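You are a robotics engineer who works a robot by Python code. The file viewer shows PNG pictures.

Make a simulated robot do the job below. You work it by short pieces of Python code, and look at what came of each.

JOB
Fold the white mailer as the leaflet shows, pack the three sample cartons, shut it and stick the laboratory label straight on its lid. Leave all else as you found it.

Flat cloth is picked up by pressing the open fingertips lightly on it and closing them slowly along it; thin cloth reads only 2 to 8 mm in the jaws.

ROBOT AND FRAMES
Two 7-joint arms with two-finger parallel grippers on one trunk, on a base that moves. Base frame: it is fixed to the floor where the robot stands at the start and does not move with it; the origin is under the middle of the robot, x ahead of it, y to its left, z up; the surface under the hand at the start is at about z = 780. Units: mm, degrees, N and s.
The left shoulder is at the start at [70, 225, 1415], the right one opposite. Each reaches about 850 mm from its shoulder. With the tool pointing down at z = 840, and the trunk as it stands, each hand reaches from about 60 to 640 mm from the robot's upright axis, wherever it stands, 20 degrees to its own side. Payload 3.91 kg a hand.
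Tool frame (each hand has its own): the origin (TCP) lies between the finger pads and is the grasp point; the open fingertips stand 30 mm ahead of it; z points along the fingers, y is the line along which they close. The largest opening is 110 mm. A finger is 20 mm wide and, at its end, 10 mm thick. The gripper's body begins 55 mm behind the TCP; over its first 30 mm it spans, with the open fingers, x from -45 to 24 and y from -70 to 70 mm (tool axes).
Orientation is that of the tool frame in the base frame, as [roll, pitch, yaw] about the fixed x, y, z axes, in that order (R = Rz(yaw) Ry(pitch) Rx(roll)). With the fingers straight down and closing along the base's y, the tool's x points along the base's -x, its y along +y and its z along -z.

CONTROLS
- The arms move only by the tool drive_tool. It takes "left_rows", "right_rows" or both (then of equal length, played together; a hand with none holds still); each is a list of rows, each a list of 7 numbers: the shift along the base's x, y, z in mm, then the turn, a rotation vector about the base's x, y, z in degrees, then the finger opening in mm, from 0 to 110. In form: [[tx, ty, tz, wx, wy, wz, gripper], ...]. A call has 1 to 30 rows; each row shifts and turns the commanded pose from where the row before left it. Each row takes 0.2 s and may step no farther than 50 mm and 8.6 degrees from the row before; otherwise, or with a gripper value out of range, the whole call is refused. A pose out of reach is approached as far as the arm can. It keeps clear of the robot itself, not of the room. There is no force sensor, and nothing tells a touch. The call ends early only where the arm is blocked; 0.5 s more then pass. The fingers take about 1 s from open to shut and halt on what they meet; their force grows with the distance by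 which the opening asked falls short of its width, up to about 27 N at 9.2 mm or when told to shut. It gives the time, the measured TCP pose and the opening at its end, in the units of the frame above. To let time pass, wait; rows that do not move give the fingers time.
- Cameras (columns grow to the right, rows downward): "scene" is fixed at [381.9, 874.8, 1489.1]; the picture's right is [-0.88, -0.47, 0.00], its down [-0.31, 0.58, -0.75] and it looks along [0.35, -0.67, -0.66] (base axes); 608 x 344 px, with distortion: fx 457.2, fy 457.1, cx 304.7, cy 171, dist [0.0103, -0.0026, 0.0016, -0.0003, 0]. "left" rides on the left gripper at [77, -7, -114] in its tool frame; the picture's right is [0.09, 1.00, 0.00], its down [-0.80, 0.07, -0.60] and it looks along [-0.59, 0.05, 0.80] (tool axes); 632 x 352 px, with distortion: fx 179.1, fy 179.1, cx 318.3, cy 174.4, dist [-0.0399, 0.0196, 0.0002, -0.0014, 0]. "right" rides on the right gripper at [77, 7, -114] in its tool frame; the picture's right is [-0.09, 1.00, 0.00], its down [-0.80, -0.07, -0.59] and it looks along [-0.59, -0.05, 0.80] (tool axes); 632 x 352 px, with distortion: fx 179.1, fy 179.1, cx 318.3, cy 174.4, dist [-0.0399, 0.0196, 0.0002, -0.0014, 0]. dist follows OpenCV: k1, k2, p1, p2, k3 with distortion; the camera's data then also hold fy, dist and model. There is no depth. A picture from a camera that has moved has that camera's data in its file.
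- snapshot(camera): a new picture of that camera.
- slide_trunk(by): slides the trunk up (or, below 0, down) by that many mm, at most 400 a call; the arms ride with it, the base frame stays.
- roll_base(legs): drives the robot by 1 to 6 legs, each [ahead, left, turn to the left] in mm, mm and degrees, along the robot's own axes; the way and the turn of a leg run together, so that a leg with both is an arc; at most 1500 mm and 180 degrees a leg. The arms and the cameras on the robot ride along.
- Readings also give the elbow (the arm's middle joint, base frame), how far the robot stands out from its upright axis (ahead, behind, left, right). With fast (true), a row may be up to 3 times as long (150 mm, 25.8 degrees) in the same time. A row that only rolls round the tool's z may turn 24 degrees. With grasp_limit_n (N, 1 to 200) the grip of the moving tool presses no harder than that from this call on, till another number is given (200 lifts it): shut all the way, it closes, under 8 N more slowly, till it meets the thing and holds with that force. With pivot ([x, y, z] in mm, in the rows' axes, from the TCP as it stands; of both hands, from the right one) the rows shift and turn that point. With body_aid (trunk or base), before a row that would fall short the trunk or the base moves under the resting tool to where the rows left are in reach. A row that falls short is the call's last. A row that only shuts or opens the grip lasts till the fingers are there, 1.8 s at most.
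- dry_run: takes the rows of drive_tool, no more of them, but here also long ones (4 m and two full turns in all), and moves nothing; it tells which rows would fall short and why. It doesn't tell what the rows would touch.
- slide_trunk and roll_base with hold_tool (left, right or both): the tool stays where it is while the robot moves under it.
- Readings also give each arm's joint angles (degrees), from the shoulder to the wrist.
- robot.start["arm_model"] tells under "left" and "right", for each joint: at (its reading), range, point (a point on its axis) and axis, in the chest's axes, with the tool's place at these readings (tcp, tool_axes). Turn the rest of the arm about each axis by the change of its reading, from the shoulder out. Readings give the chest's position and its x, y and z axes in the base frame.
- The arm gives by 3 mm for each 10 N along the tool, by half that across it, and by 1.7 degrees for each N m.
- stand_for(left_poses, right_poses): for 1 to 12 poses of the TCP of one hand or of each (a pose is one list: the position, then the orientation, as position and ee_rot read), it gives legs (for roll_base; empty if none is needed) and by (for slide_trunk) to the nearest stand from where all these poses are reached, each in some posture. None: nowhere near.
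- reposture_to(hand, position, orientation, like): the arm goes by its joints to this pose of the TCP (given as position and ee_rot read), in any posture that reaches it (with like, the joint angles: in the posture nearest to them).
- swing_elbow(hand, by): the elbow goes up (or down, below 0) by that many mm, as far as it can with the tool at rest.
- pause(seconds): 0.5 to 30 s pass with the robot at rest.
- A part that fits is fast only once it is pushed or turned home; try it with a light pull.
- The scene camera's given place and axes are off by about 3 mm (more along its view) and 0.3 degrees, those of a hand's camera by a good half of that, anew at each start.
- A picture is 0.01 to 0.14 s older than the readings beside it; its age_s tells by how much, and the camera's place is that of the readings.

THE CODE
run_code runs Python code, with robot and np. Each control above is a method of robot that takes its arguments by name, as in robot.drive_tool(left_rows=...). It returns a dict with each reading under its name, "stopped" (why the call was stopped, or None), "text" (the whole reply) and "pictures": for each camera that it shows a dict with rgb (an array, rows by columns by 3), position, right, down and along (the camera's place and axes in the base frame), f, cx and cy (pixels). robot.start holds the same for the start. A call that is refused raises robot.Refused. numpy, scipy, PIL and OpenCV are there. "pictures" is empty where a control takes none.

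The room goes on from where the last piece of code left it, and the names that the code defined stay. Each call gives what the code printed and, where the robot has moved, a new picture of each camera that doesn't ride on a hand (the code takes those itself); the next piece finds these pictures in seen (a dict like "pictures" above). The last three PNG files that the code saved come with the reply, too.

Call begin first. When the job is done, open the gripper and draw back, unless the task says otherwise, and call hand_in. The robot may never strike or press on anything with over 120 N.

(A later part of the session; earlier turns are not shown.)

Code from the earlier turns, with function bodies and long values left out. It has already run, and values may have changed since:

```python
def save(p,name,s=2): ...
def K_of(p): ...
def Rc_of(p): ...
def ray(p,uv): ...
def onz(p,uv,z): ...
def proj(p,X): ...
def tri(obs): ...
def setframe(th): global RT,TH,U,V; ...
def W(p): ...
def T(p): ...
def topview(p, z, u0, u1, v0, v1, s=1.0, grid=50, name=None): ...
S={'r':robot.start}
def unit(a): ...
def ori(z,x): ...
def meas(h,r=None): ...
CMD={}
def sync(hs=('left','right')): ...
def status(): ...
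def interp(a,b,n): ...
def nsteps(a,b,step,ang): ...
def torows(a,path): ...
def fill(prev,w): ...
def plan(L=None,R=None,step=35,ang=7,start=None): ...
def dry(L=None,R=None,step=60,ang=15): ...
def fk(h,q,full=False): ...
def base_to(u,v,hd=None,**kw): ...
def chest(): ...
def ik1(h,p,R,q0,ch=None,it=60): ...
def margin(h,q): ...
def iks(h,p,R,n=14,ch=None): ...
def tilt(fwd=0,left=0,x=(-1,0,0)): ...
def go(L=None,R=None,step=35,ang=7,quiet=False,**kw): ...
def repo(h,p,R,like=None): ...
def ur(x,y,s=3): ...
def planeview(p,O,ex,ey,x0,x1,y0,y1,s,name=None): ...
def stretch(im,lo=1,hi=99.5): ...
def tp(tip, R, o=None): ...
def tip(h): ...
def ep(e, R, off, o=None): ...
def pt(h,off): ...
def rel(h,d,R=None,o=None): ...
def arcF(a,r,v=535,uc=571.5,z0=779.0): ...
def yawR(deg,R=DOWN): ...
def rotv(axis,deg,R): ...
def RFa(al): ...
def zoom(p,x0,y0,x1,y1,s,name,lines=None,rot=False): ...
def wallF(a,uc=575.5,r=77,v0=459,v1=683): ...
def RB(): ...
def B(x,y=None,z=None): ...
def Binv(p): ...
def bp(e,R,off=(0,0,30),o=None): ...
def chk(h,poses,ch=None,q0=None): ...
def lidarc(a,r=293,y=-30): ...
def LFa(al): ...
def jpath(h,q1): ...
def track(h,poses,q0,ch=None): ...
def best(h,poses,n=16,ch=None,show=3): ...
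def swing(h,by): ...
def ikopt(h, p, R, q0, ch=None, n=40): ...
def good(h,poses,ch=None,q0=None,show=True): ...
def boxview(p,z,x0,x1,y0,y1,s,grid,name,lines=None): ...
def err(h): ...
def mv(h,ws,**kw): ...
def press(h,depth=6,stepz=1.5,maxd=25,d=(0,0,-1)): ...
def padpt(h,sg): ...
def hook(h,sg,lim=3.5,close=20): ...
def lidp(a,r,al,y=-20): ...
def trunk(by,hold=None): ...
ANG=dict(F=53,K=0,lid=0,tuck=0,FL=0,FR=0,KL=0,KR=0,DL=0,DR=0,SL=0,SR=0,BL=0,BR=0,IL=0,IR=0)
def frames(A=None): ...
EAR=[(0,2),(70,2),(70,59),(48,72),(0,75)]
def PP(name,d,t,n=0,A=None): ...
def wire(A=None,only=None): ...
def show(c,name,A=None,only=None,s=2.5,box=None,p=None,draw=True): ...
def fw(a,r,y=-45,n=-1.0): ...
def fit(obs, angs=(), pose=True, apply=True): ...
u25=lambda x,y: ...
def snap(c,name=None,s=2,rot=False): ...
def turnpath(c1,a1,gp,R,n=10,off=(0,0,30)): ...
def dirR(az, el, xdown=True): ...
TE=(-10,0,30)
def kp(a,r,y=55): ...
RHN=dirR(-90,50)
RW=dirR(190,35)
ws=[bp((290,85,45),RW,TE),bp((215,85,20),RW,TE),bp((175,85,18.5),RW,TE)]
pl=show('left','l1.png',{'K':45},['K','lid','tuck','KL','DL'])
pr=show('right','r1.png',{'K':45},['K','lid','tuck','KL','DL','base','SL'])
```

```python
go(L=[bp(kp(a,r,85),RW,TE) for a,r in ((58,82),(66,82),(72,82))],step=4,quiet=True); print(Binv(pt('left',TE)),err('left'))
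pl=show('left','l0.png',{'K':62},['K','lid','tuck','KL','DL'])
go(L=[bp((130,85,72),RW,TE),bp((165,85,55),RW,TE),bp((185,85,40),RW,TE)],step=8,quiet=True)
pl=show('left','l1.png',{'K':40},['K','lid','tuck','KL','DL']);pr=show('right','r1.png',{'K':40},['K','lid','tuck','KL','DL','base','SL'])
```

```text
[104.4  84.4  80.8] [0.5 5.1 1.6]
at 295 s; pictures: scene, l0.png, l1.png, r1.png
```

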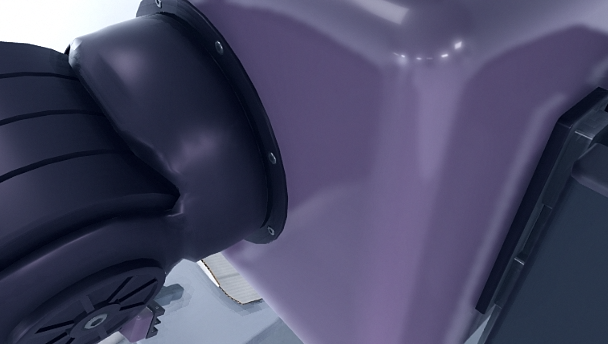

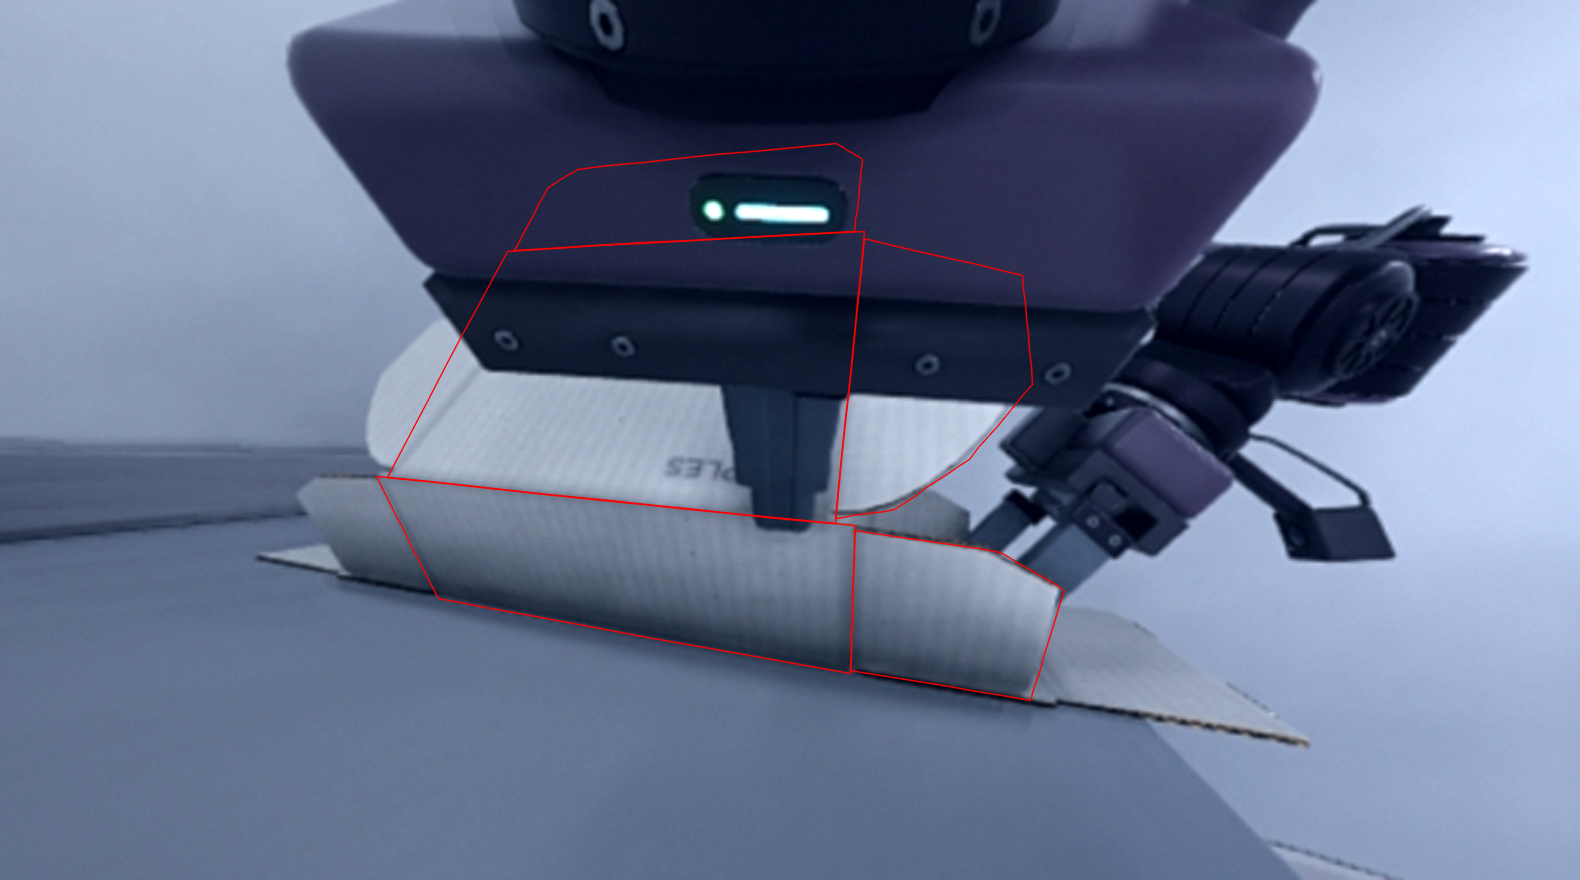

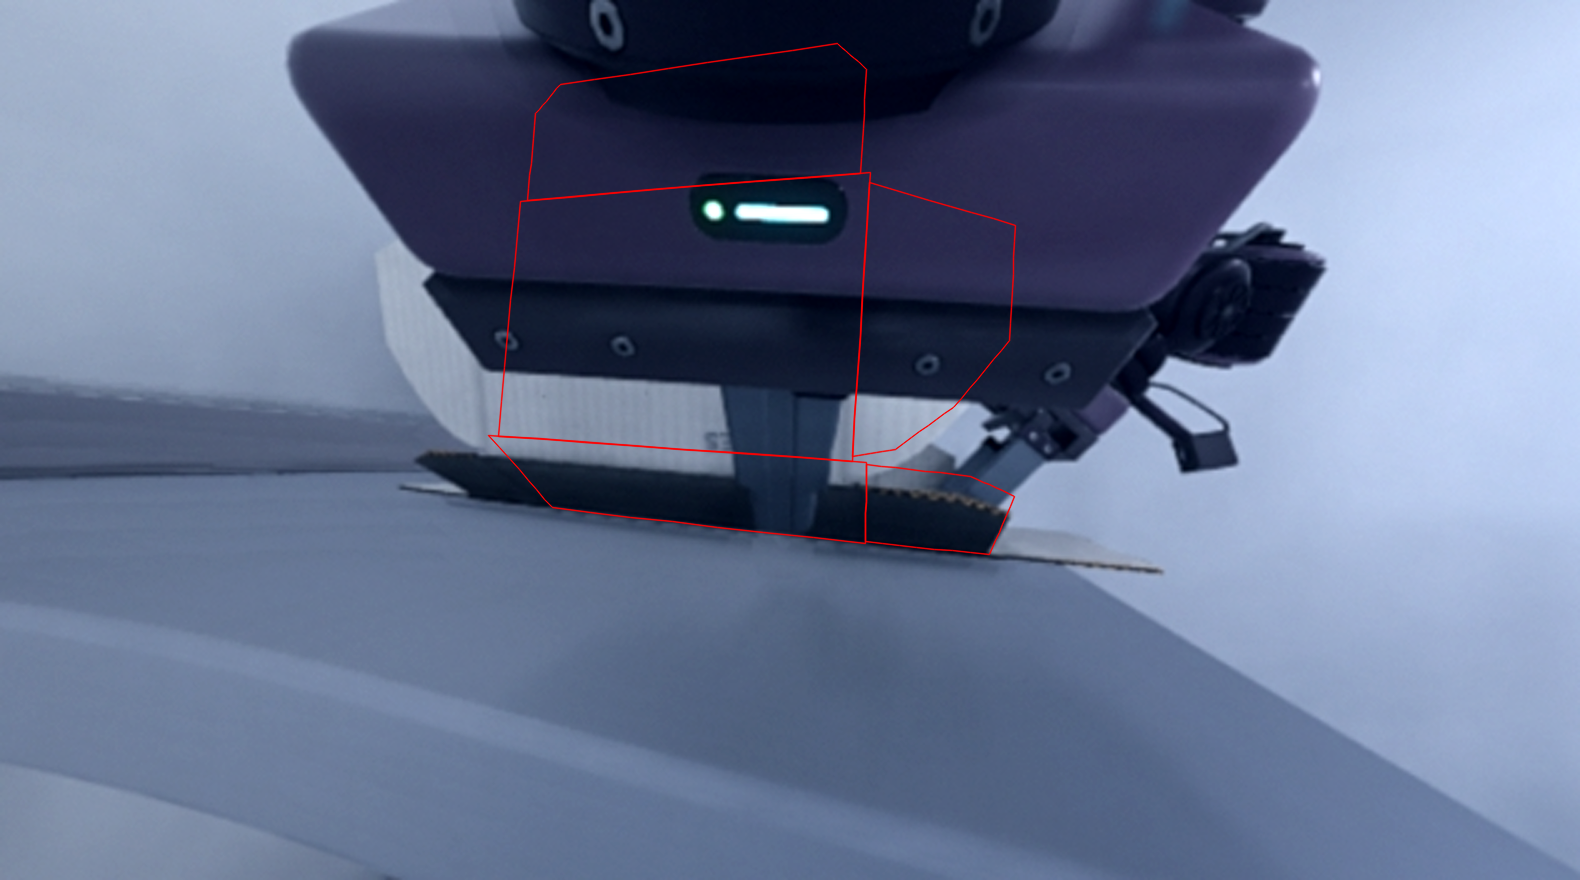

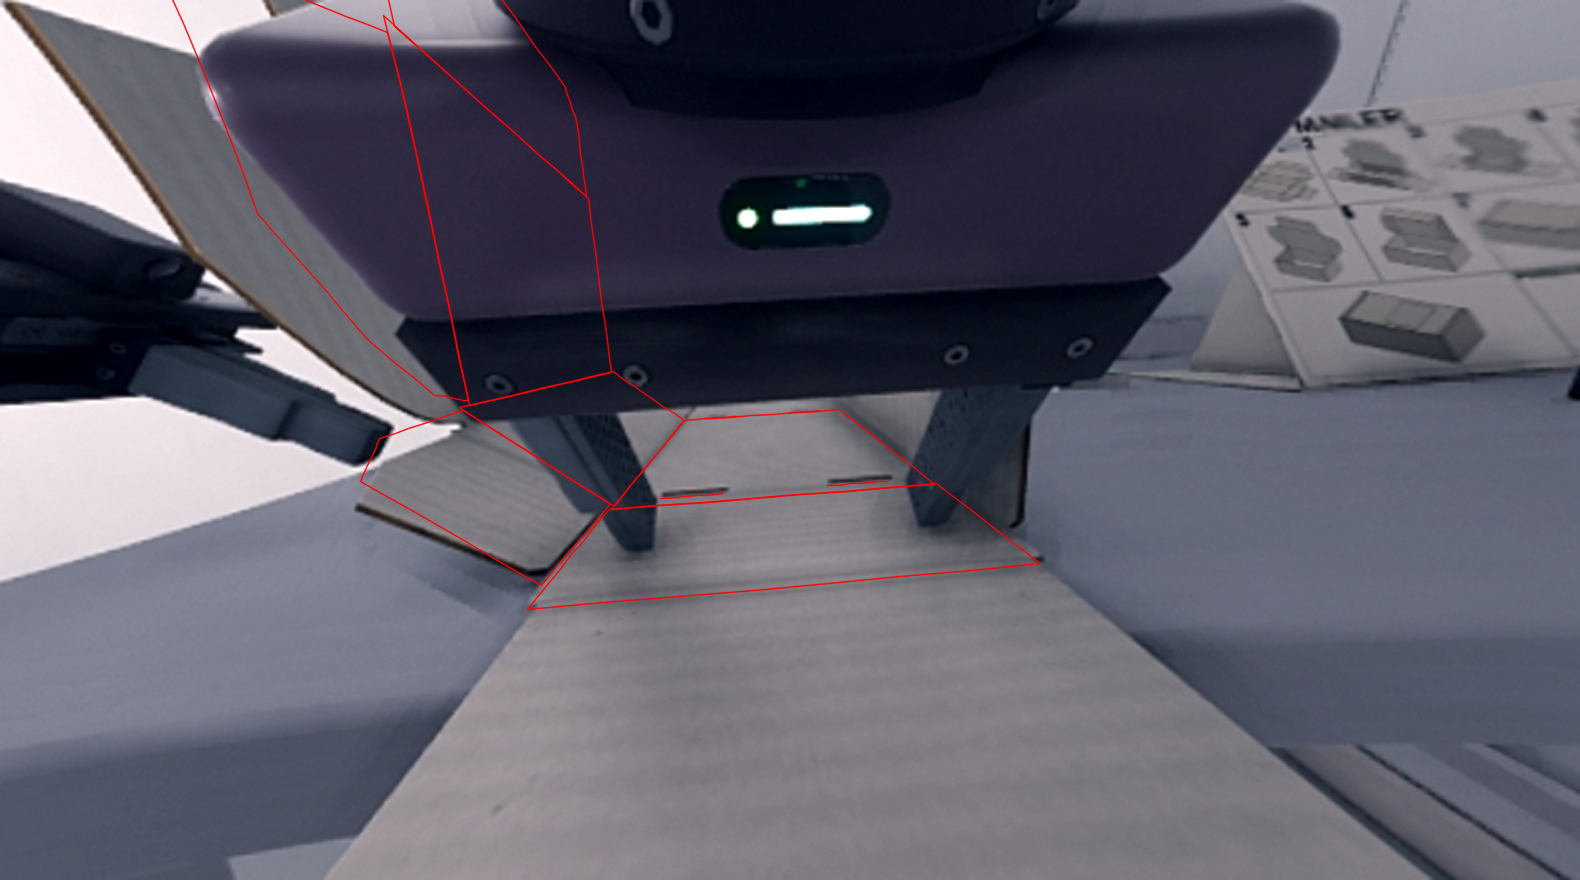

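```python
def kw_(a,r,y=80): return PP('K',r,y,-3,{'K':a})
go(L=[bp((170,80,20.5),RW,TE),bp((127,80,20.5),RW,TE)],step=8,quiet=True)
go(L=[bp(kw_(a,57),dirR(190,el),TE) for a,el in ((30,35),(40,35),(52,35),(65,35),(78,36),(90,38),(100,40))],step=6,quiet=True)
pl=show('left','l0.png',{'K':100},['K','lid','tuck','KL','DL'])
go(L=[bp(kw_(a,58),dirR(190,el),TE) for a,el in ((110,42),(120,45),(129,48))],step=6,quiet=True)
robot.pause(seconds=1.0); print(Binv(pt('left',TE)),kw_(129,58))
pl=show('left','l1.png',{'K':129,'lid':40},['K','lid','tuck','KL','DL'])
go(L=[bp(kw_(a,58),dirR(190,el),TE) for a,el in ((110,42),(90,38),(70,35))]+[bp((140,80,55),RW,TE)],step=10,quiet=True)
pr=show('right','r1.png',{'K':90},['K','lid','tuck','KL','DL','base','SL','F','FL'])
```

```text
[42.9 80.8 48.6] [39.8 80.  48. ]
at 307 s; pictures: scene, l0.png, l1.png, r1.png
```

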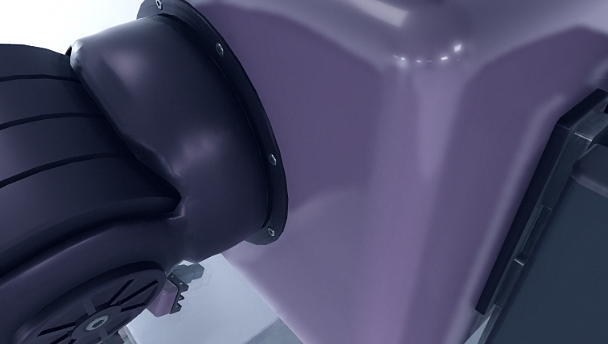

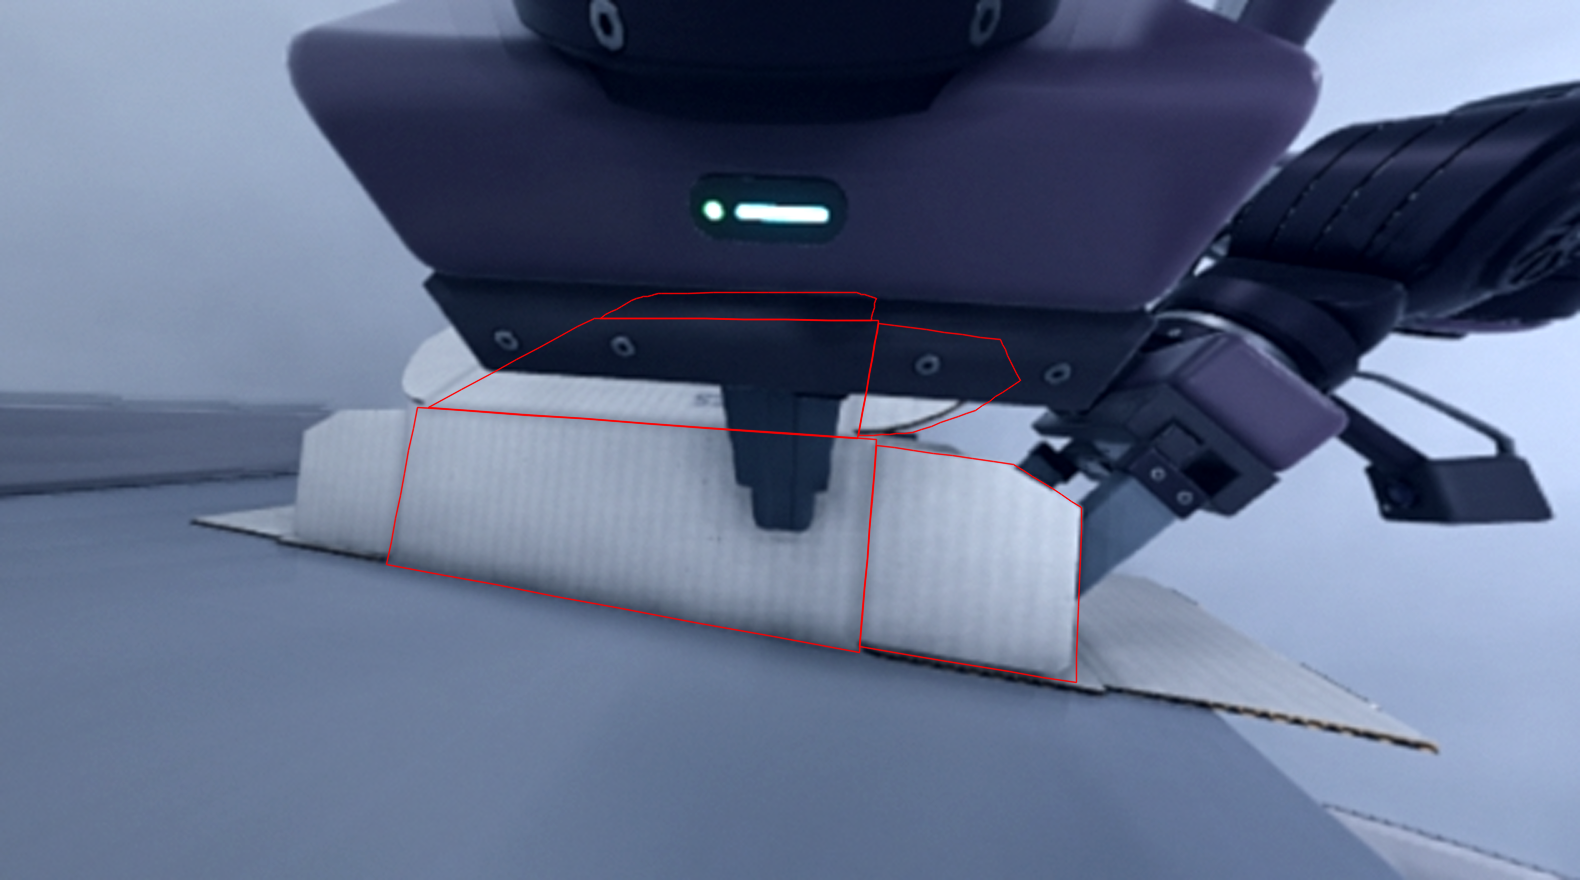

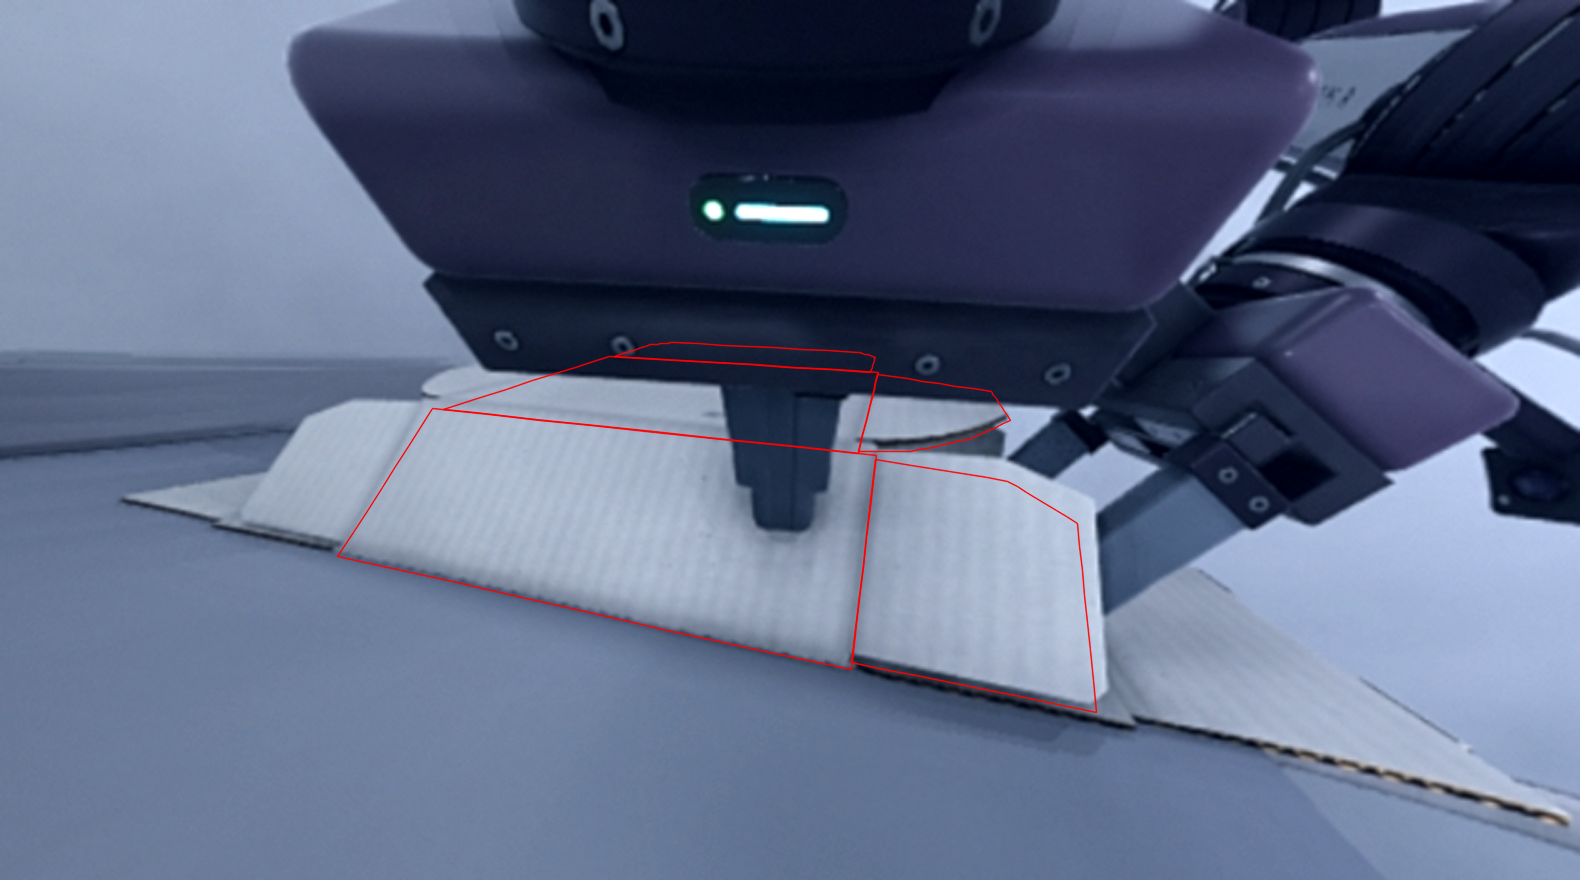

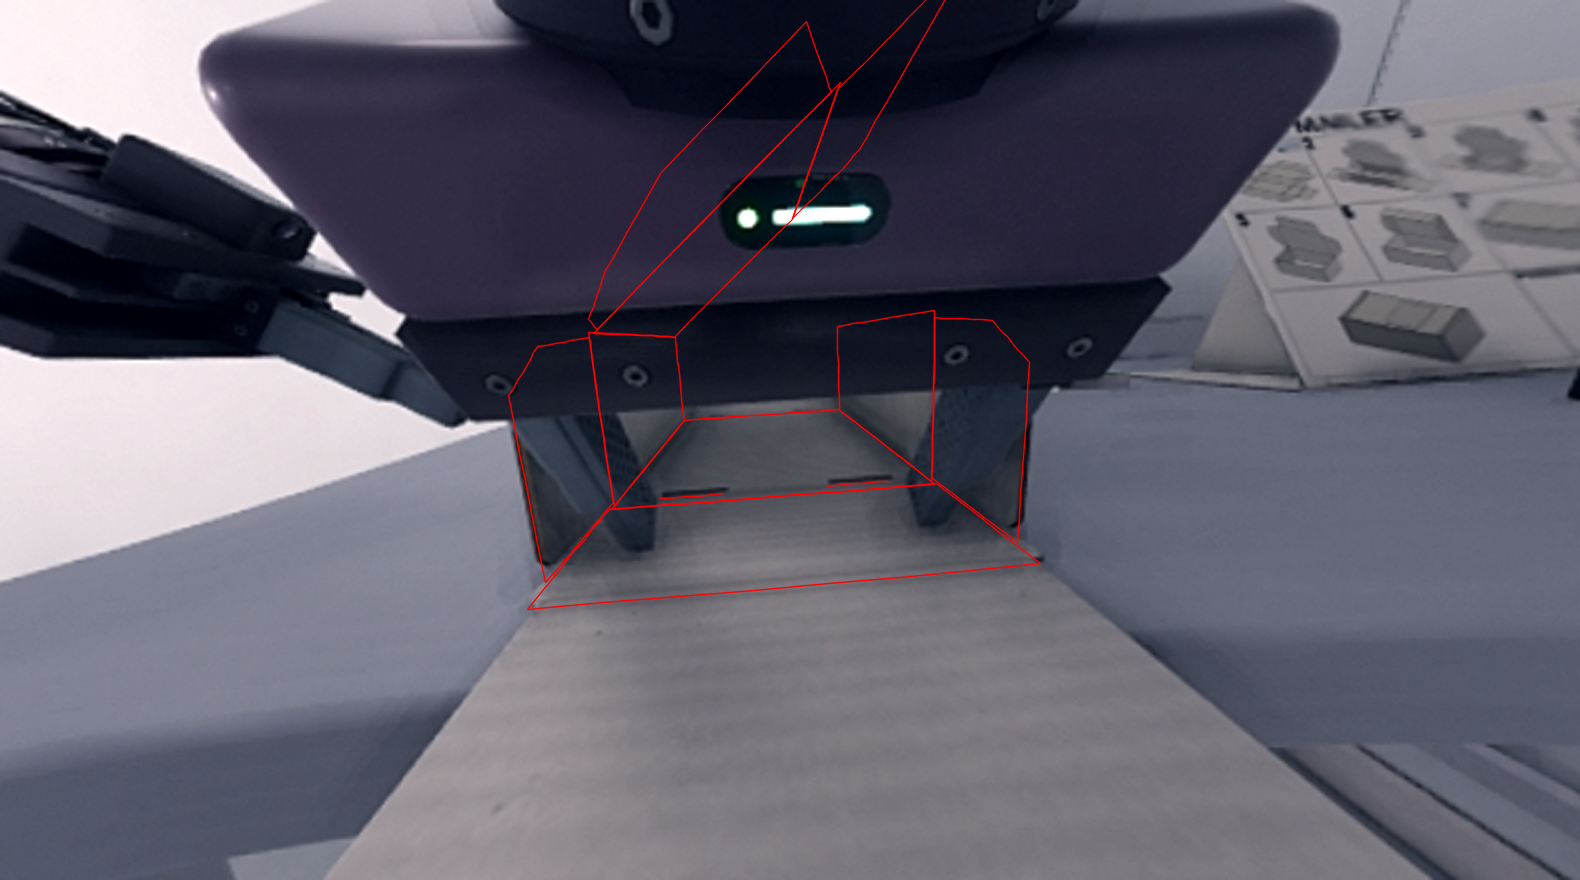

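```python
EAR[0]=(0,5);EAR[1]=(70,5)
ANG.update(K=90,lid=46)
RE=dirR(-90,40)
def lp(a,r,y=20): return PP('lid',r,y,3,{'lid':a})
rw=[bp(lp(a,r),dirR(-20,el),TE) for a,r,el in ((62,205,12),(46,198,12),(30,190,12),(10,180,15),(-10,175,25),(-28,175,35),(-42,175,42))]
print([round(m) for m,q in good('right',rw,None,[20,40,-50,100,-30,-20,60],True)])
go(R=[rel('right',(-5,0,15)),bp((-10,215,110),RHN,o=0)],L=[bp((190,150,90),dirR(215,38))],quiet=True)
dry(R=[bp((-170,130,170),dirR(-45,35))]+rw,L=[bp((150,230,100),dirR(250,40)),bp((74,215,90),RE),bp((74,146,35),RE)])
pl=show('left','l1.png');pr=show('right','r1.png')
```

```text
right 36 [ 14.  62. -49.  80. -23.  52.  29.]
right 44 [ 17.  67. -54.  93. -13.  44.  39.]
right 43 [ 18.  67. -55. 101. -12.  36.  42.]
right 37 [ 24.  63. -58. 107. -14.  23.  44.]
right 33 [ 35.  56. -66. 111. -21.   5.  49.]
right 34 [ 48.  47. -77. 110. -27.  -8.  57.]
right 39 [ 56.  38. -84. 105. -31. -15.  63.]
[36, 44, 43, 37, 33, 34, 39]
every row is in reach
at 309 s; pictures: scene, l1.png, r1.png
```

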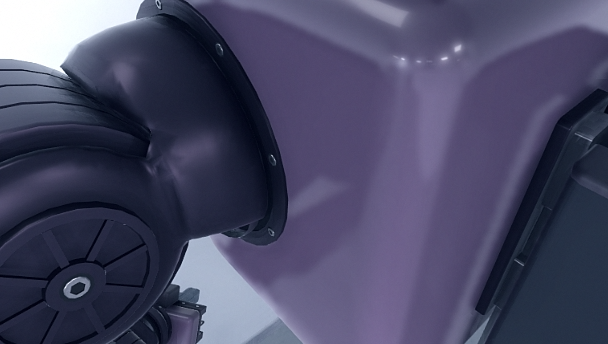

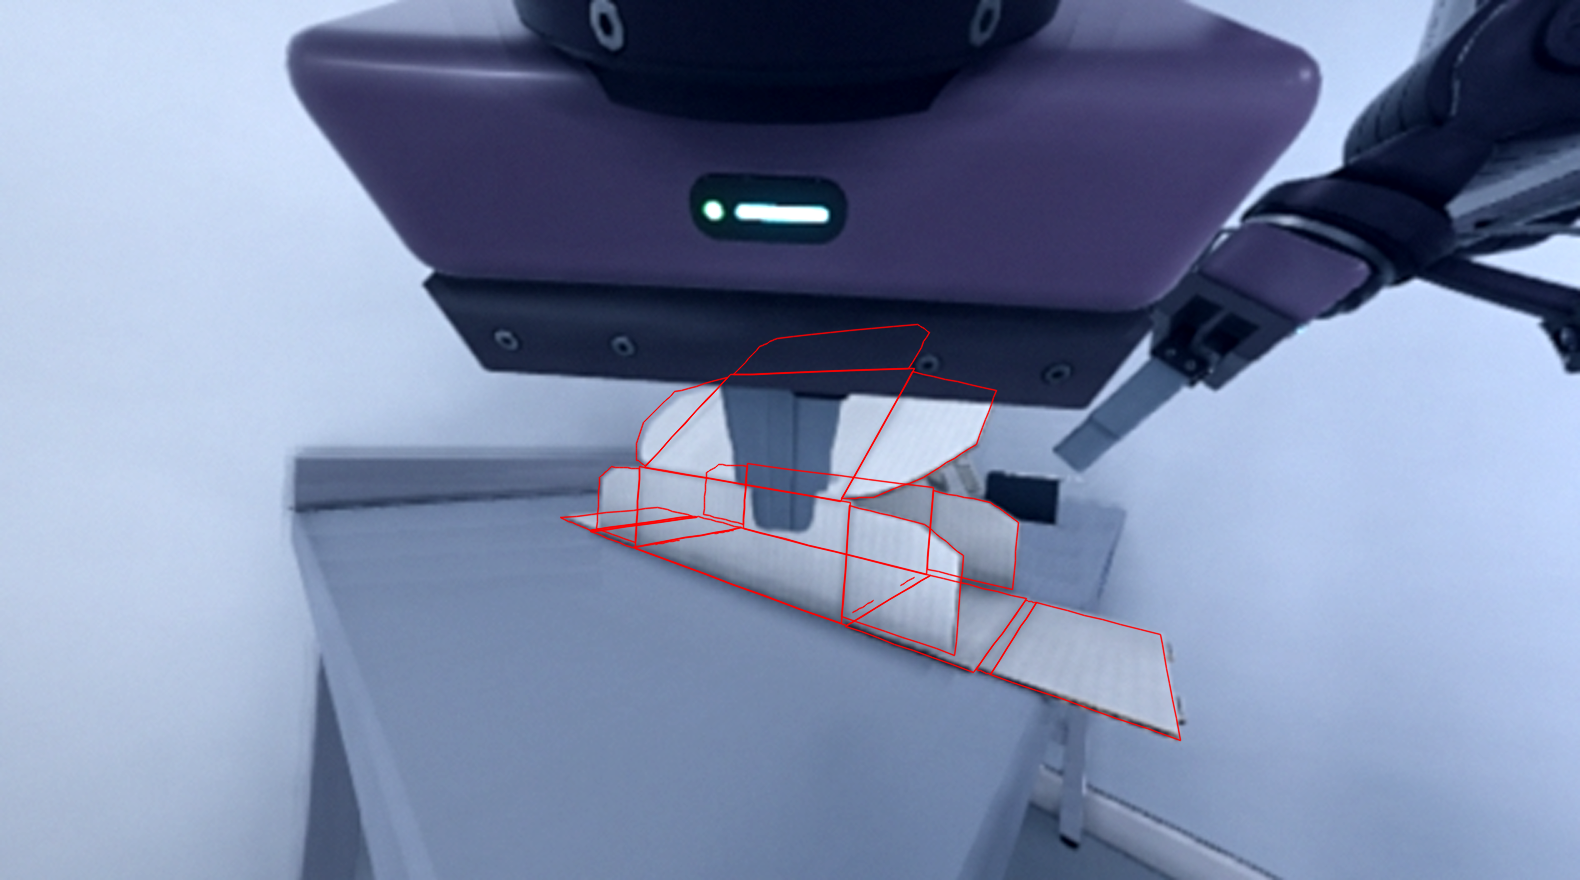

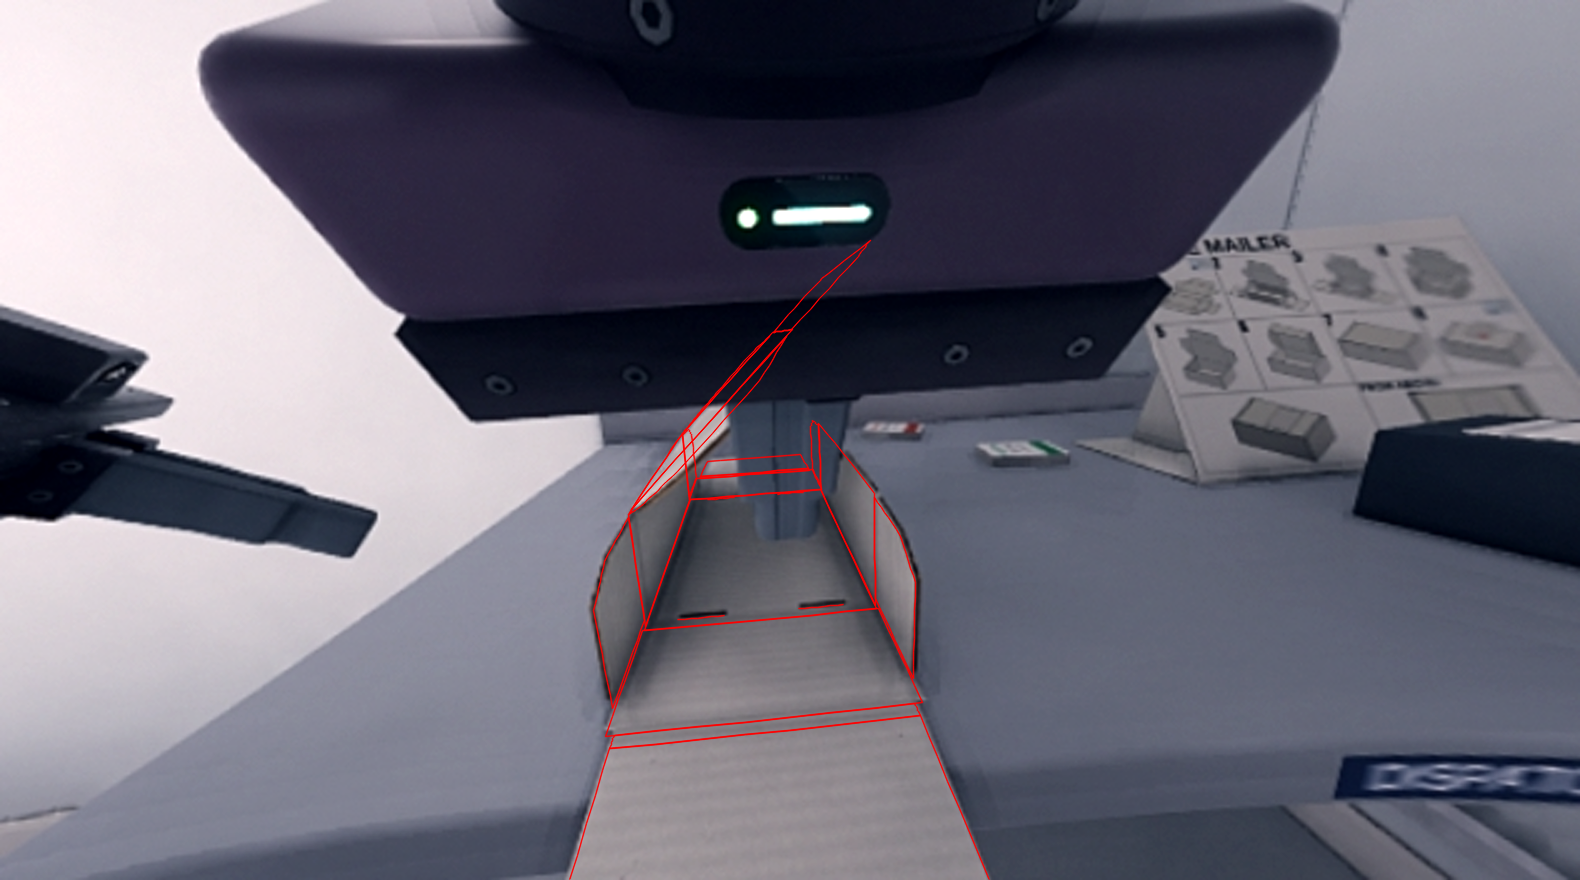

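```python
go(R=[bp((-170,140,170),dirR(-45,35)),rw[0]],L=[bp((150,230,100),dirR(250,40),o=40),bp((74,215,93),RE,o=40)],quiet=True)
go(L=[bp((74,147,36),RE,o=40)],step=12,quiet=True)
print(Binv(tip('left')))
pl=show('left','l0.png',None,['K','KL','SL','lid','DL'])
go(L=[(None,None,0)],quiet=True,grasp_limit_n=200); print(meas('left')[2])
go(R=rw[1:4],step=10,ang=3,quiet=True)
pr=show('right','r1.png',{'lid':10},['K','KL','lid','DL','tuck','DR'])
status()
```

```text
[ 75.8 148.8  34.4]
2.4
left p [448.3 695.6 834.8] err [-1.7  1.6 -1. ] rot [-0.2 -0.1  0.2] z [0.77, 0.0, -0.64] x [-0.64, -0.0, -0.77] o 2.4 
   q [-20.5, 2.2, -60.1, 87.3, 58.4, -17.7, 5.0] elb [ 112.8  942.2 1075.8]
right p [ 590.1  628.9 1034.2] err [ 0.9 -1.3  0.9] rot [ 0.3 -0.1 -0.4] z [0.34, 0.91, -0.25] x [-0.09, -0.24, -0.97] o 0.1 
   q [32.0, 65.6, -69.3, 108.5, -7.3, 23.1, 47.3] elb [ 291.1  235.4 1242.9]
t 321.1 stopped None chest [ 141.6  724.2 1360.2]
at 321 s; pictures: scene, l0.png, r1.png
```

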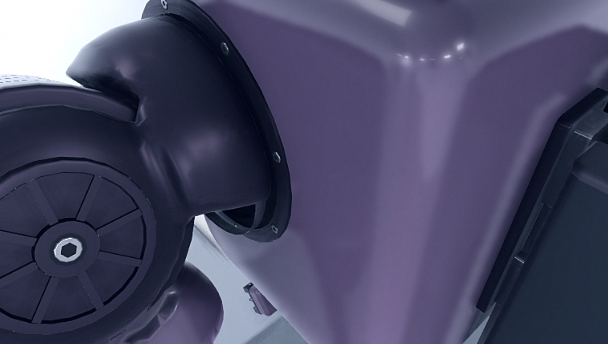

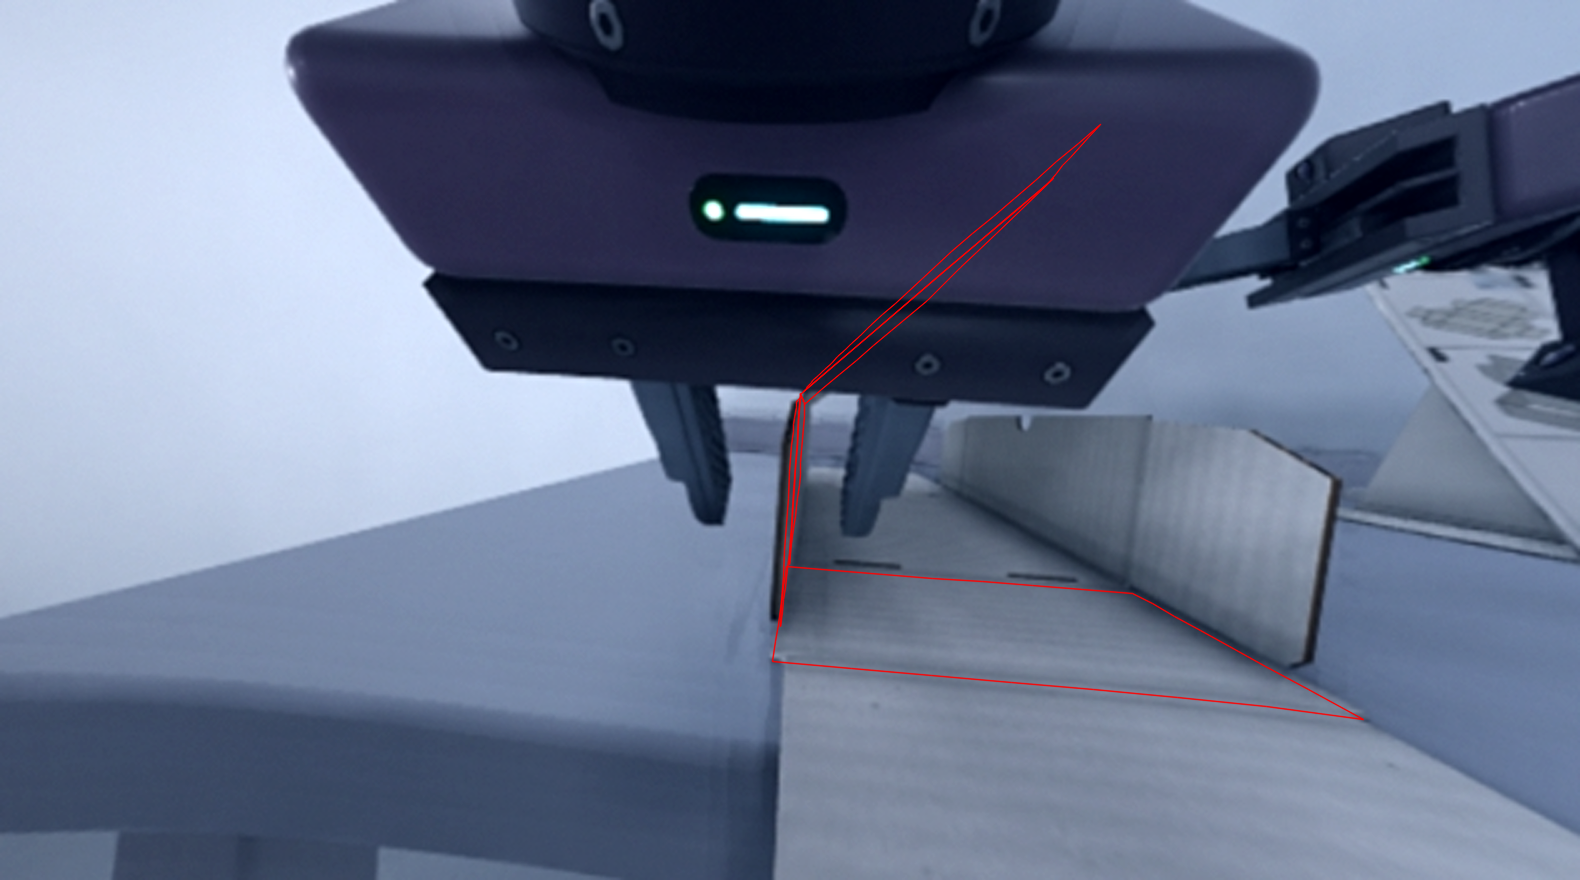

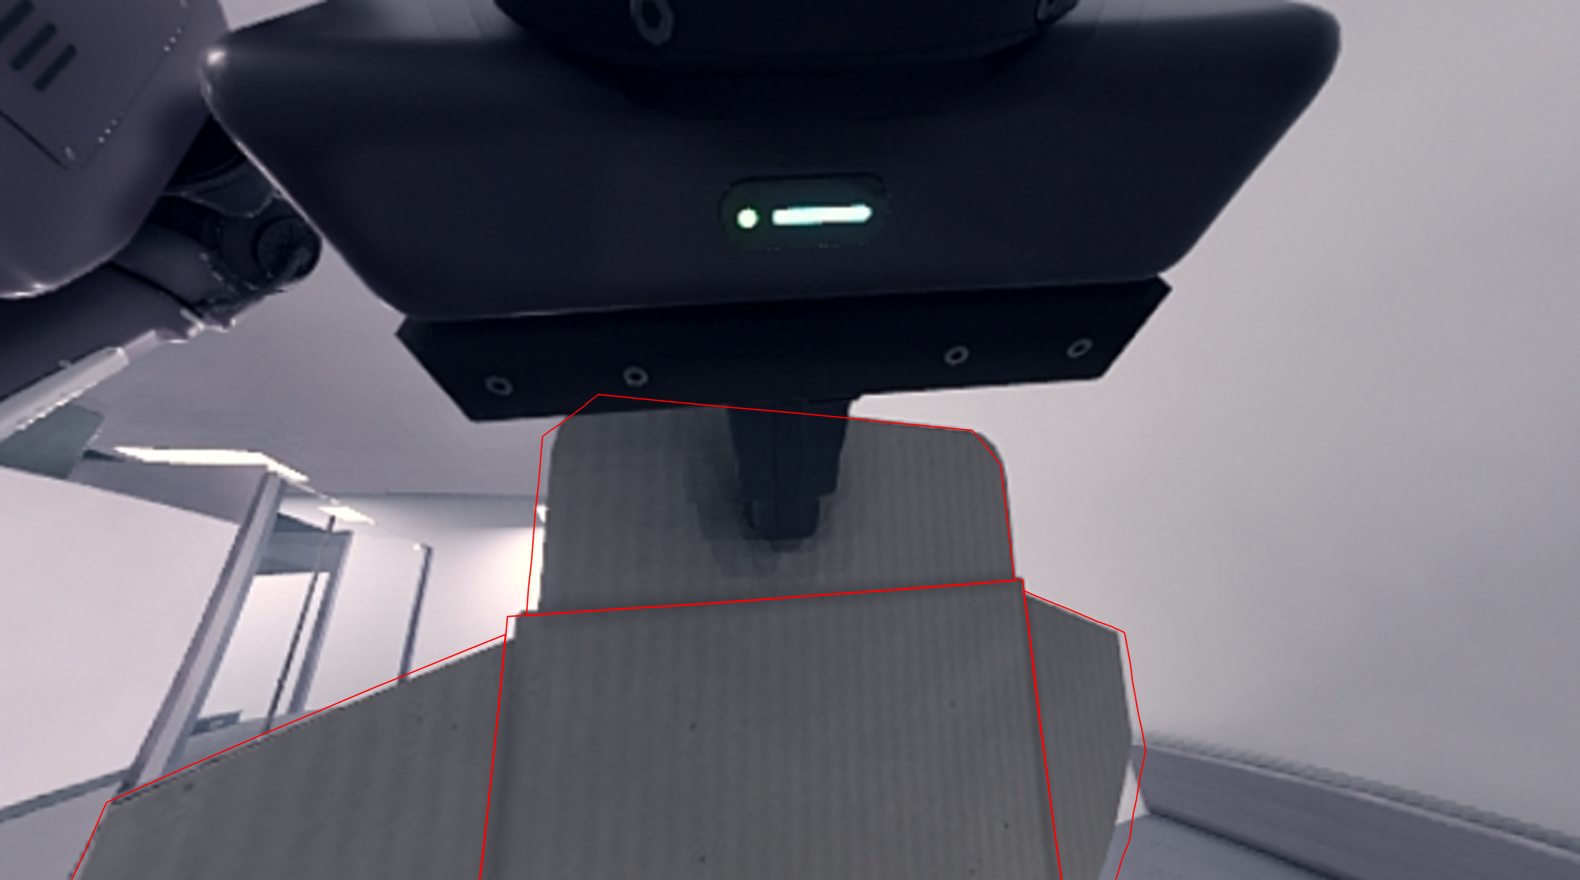

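```python
pl=show('left','l0.png',{'lid':10},['K','KL','SL','lid','DL','F','FL','base'])
go(R=[bp(lp(20,180,20),dirR(-20,15),TE),bp(lp(20,178,75),dirR(-20,15),TE)],step=10,quiet=True)
go(R=[bp(lp(a,r,75),dirR(-20,el),TE) for a,r,el in ((5,175,18),(-10,175,25),(-25,175,33),(-38,175,40))],step=8,ang=3)
pl=show('left','l1.png',{'lid':-38},['K','KL','SL','lid','DL','F','FL','base'])
pr=show('right','r1.png',{'lid':-38},['K','KL','lid','DL','tuck','DR'])
```

```text
left p [448.4 696.  834.7] err [-1.7  2.  -1.1] rot [-0.4 -0.2  0.1] z [0.77, -0.0, -0.64] x [-0.64, -0.01, -0.77] o 2.5 
   q [-20.5, 2.0, -60.0, 86.8, 58.2, -17.5, 5.5] elb [ 113.   943.6 1079.8]
right p [ 534.4  772.2 1011.5] err [-0.6  0.4  1.6] rot [ 0.2  0.1 -0.3] z [0.27, 0.72, -0.64] x [-0.22, -0.6, -0.77] o 0.1 
   q [40.3, 43.3, -73.3, 116.6, -31.4, -22.4, 56.4] elb [ 360.8  308.  1192.3]
t 328.5 stopped None chest [ 142.   724.8 1361.1]
at 329 s; pictures: scene, l0.png, l1.png, r1.png
```

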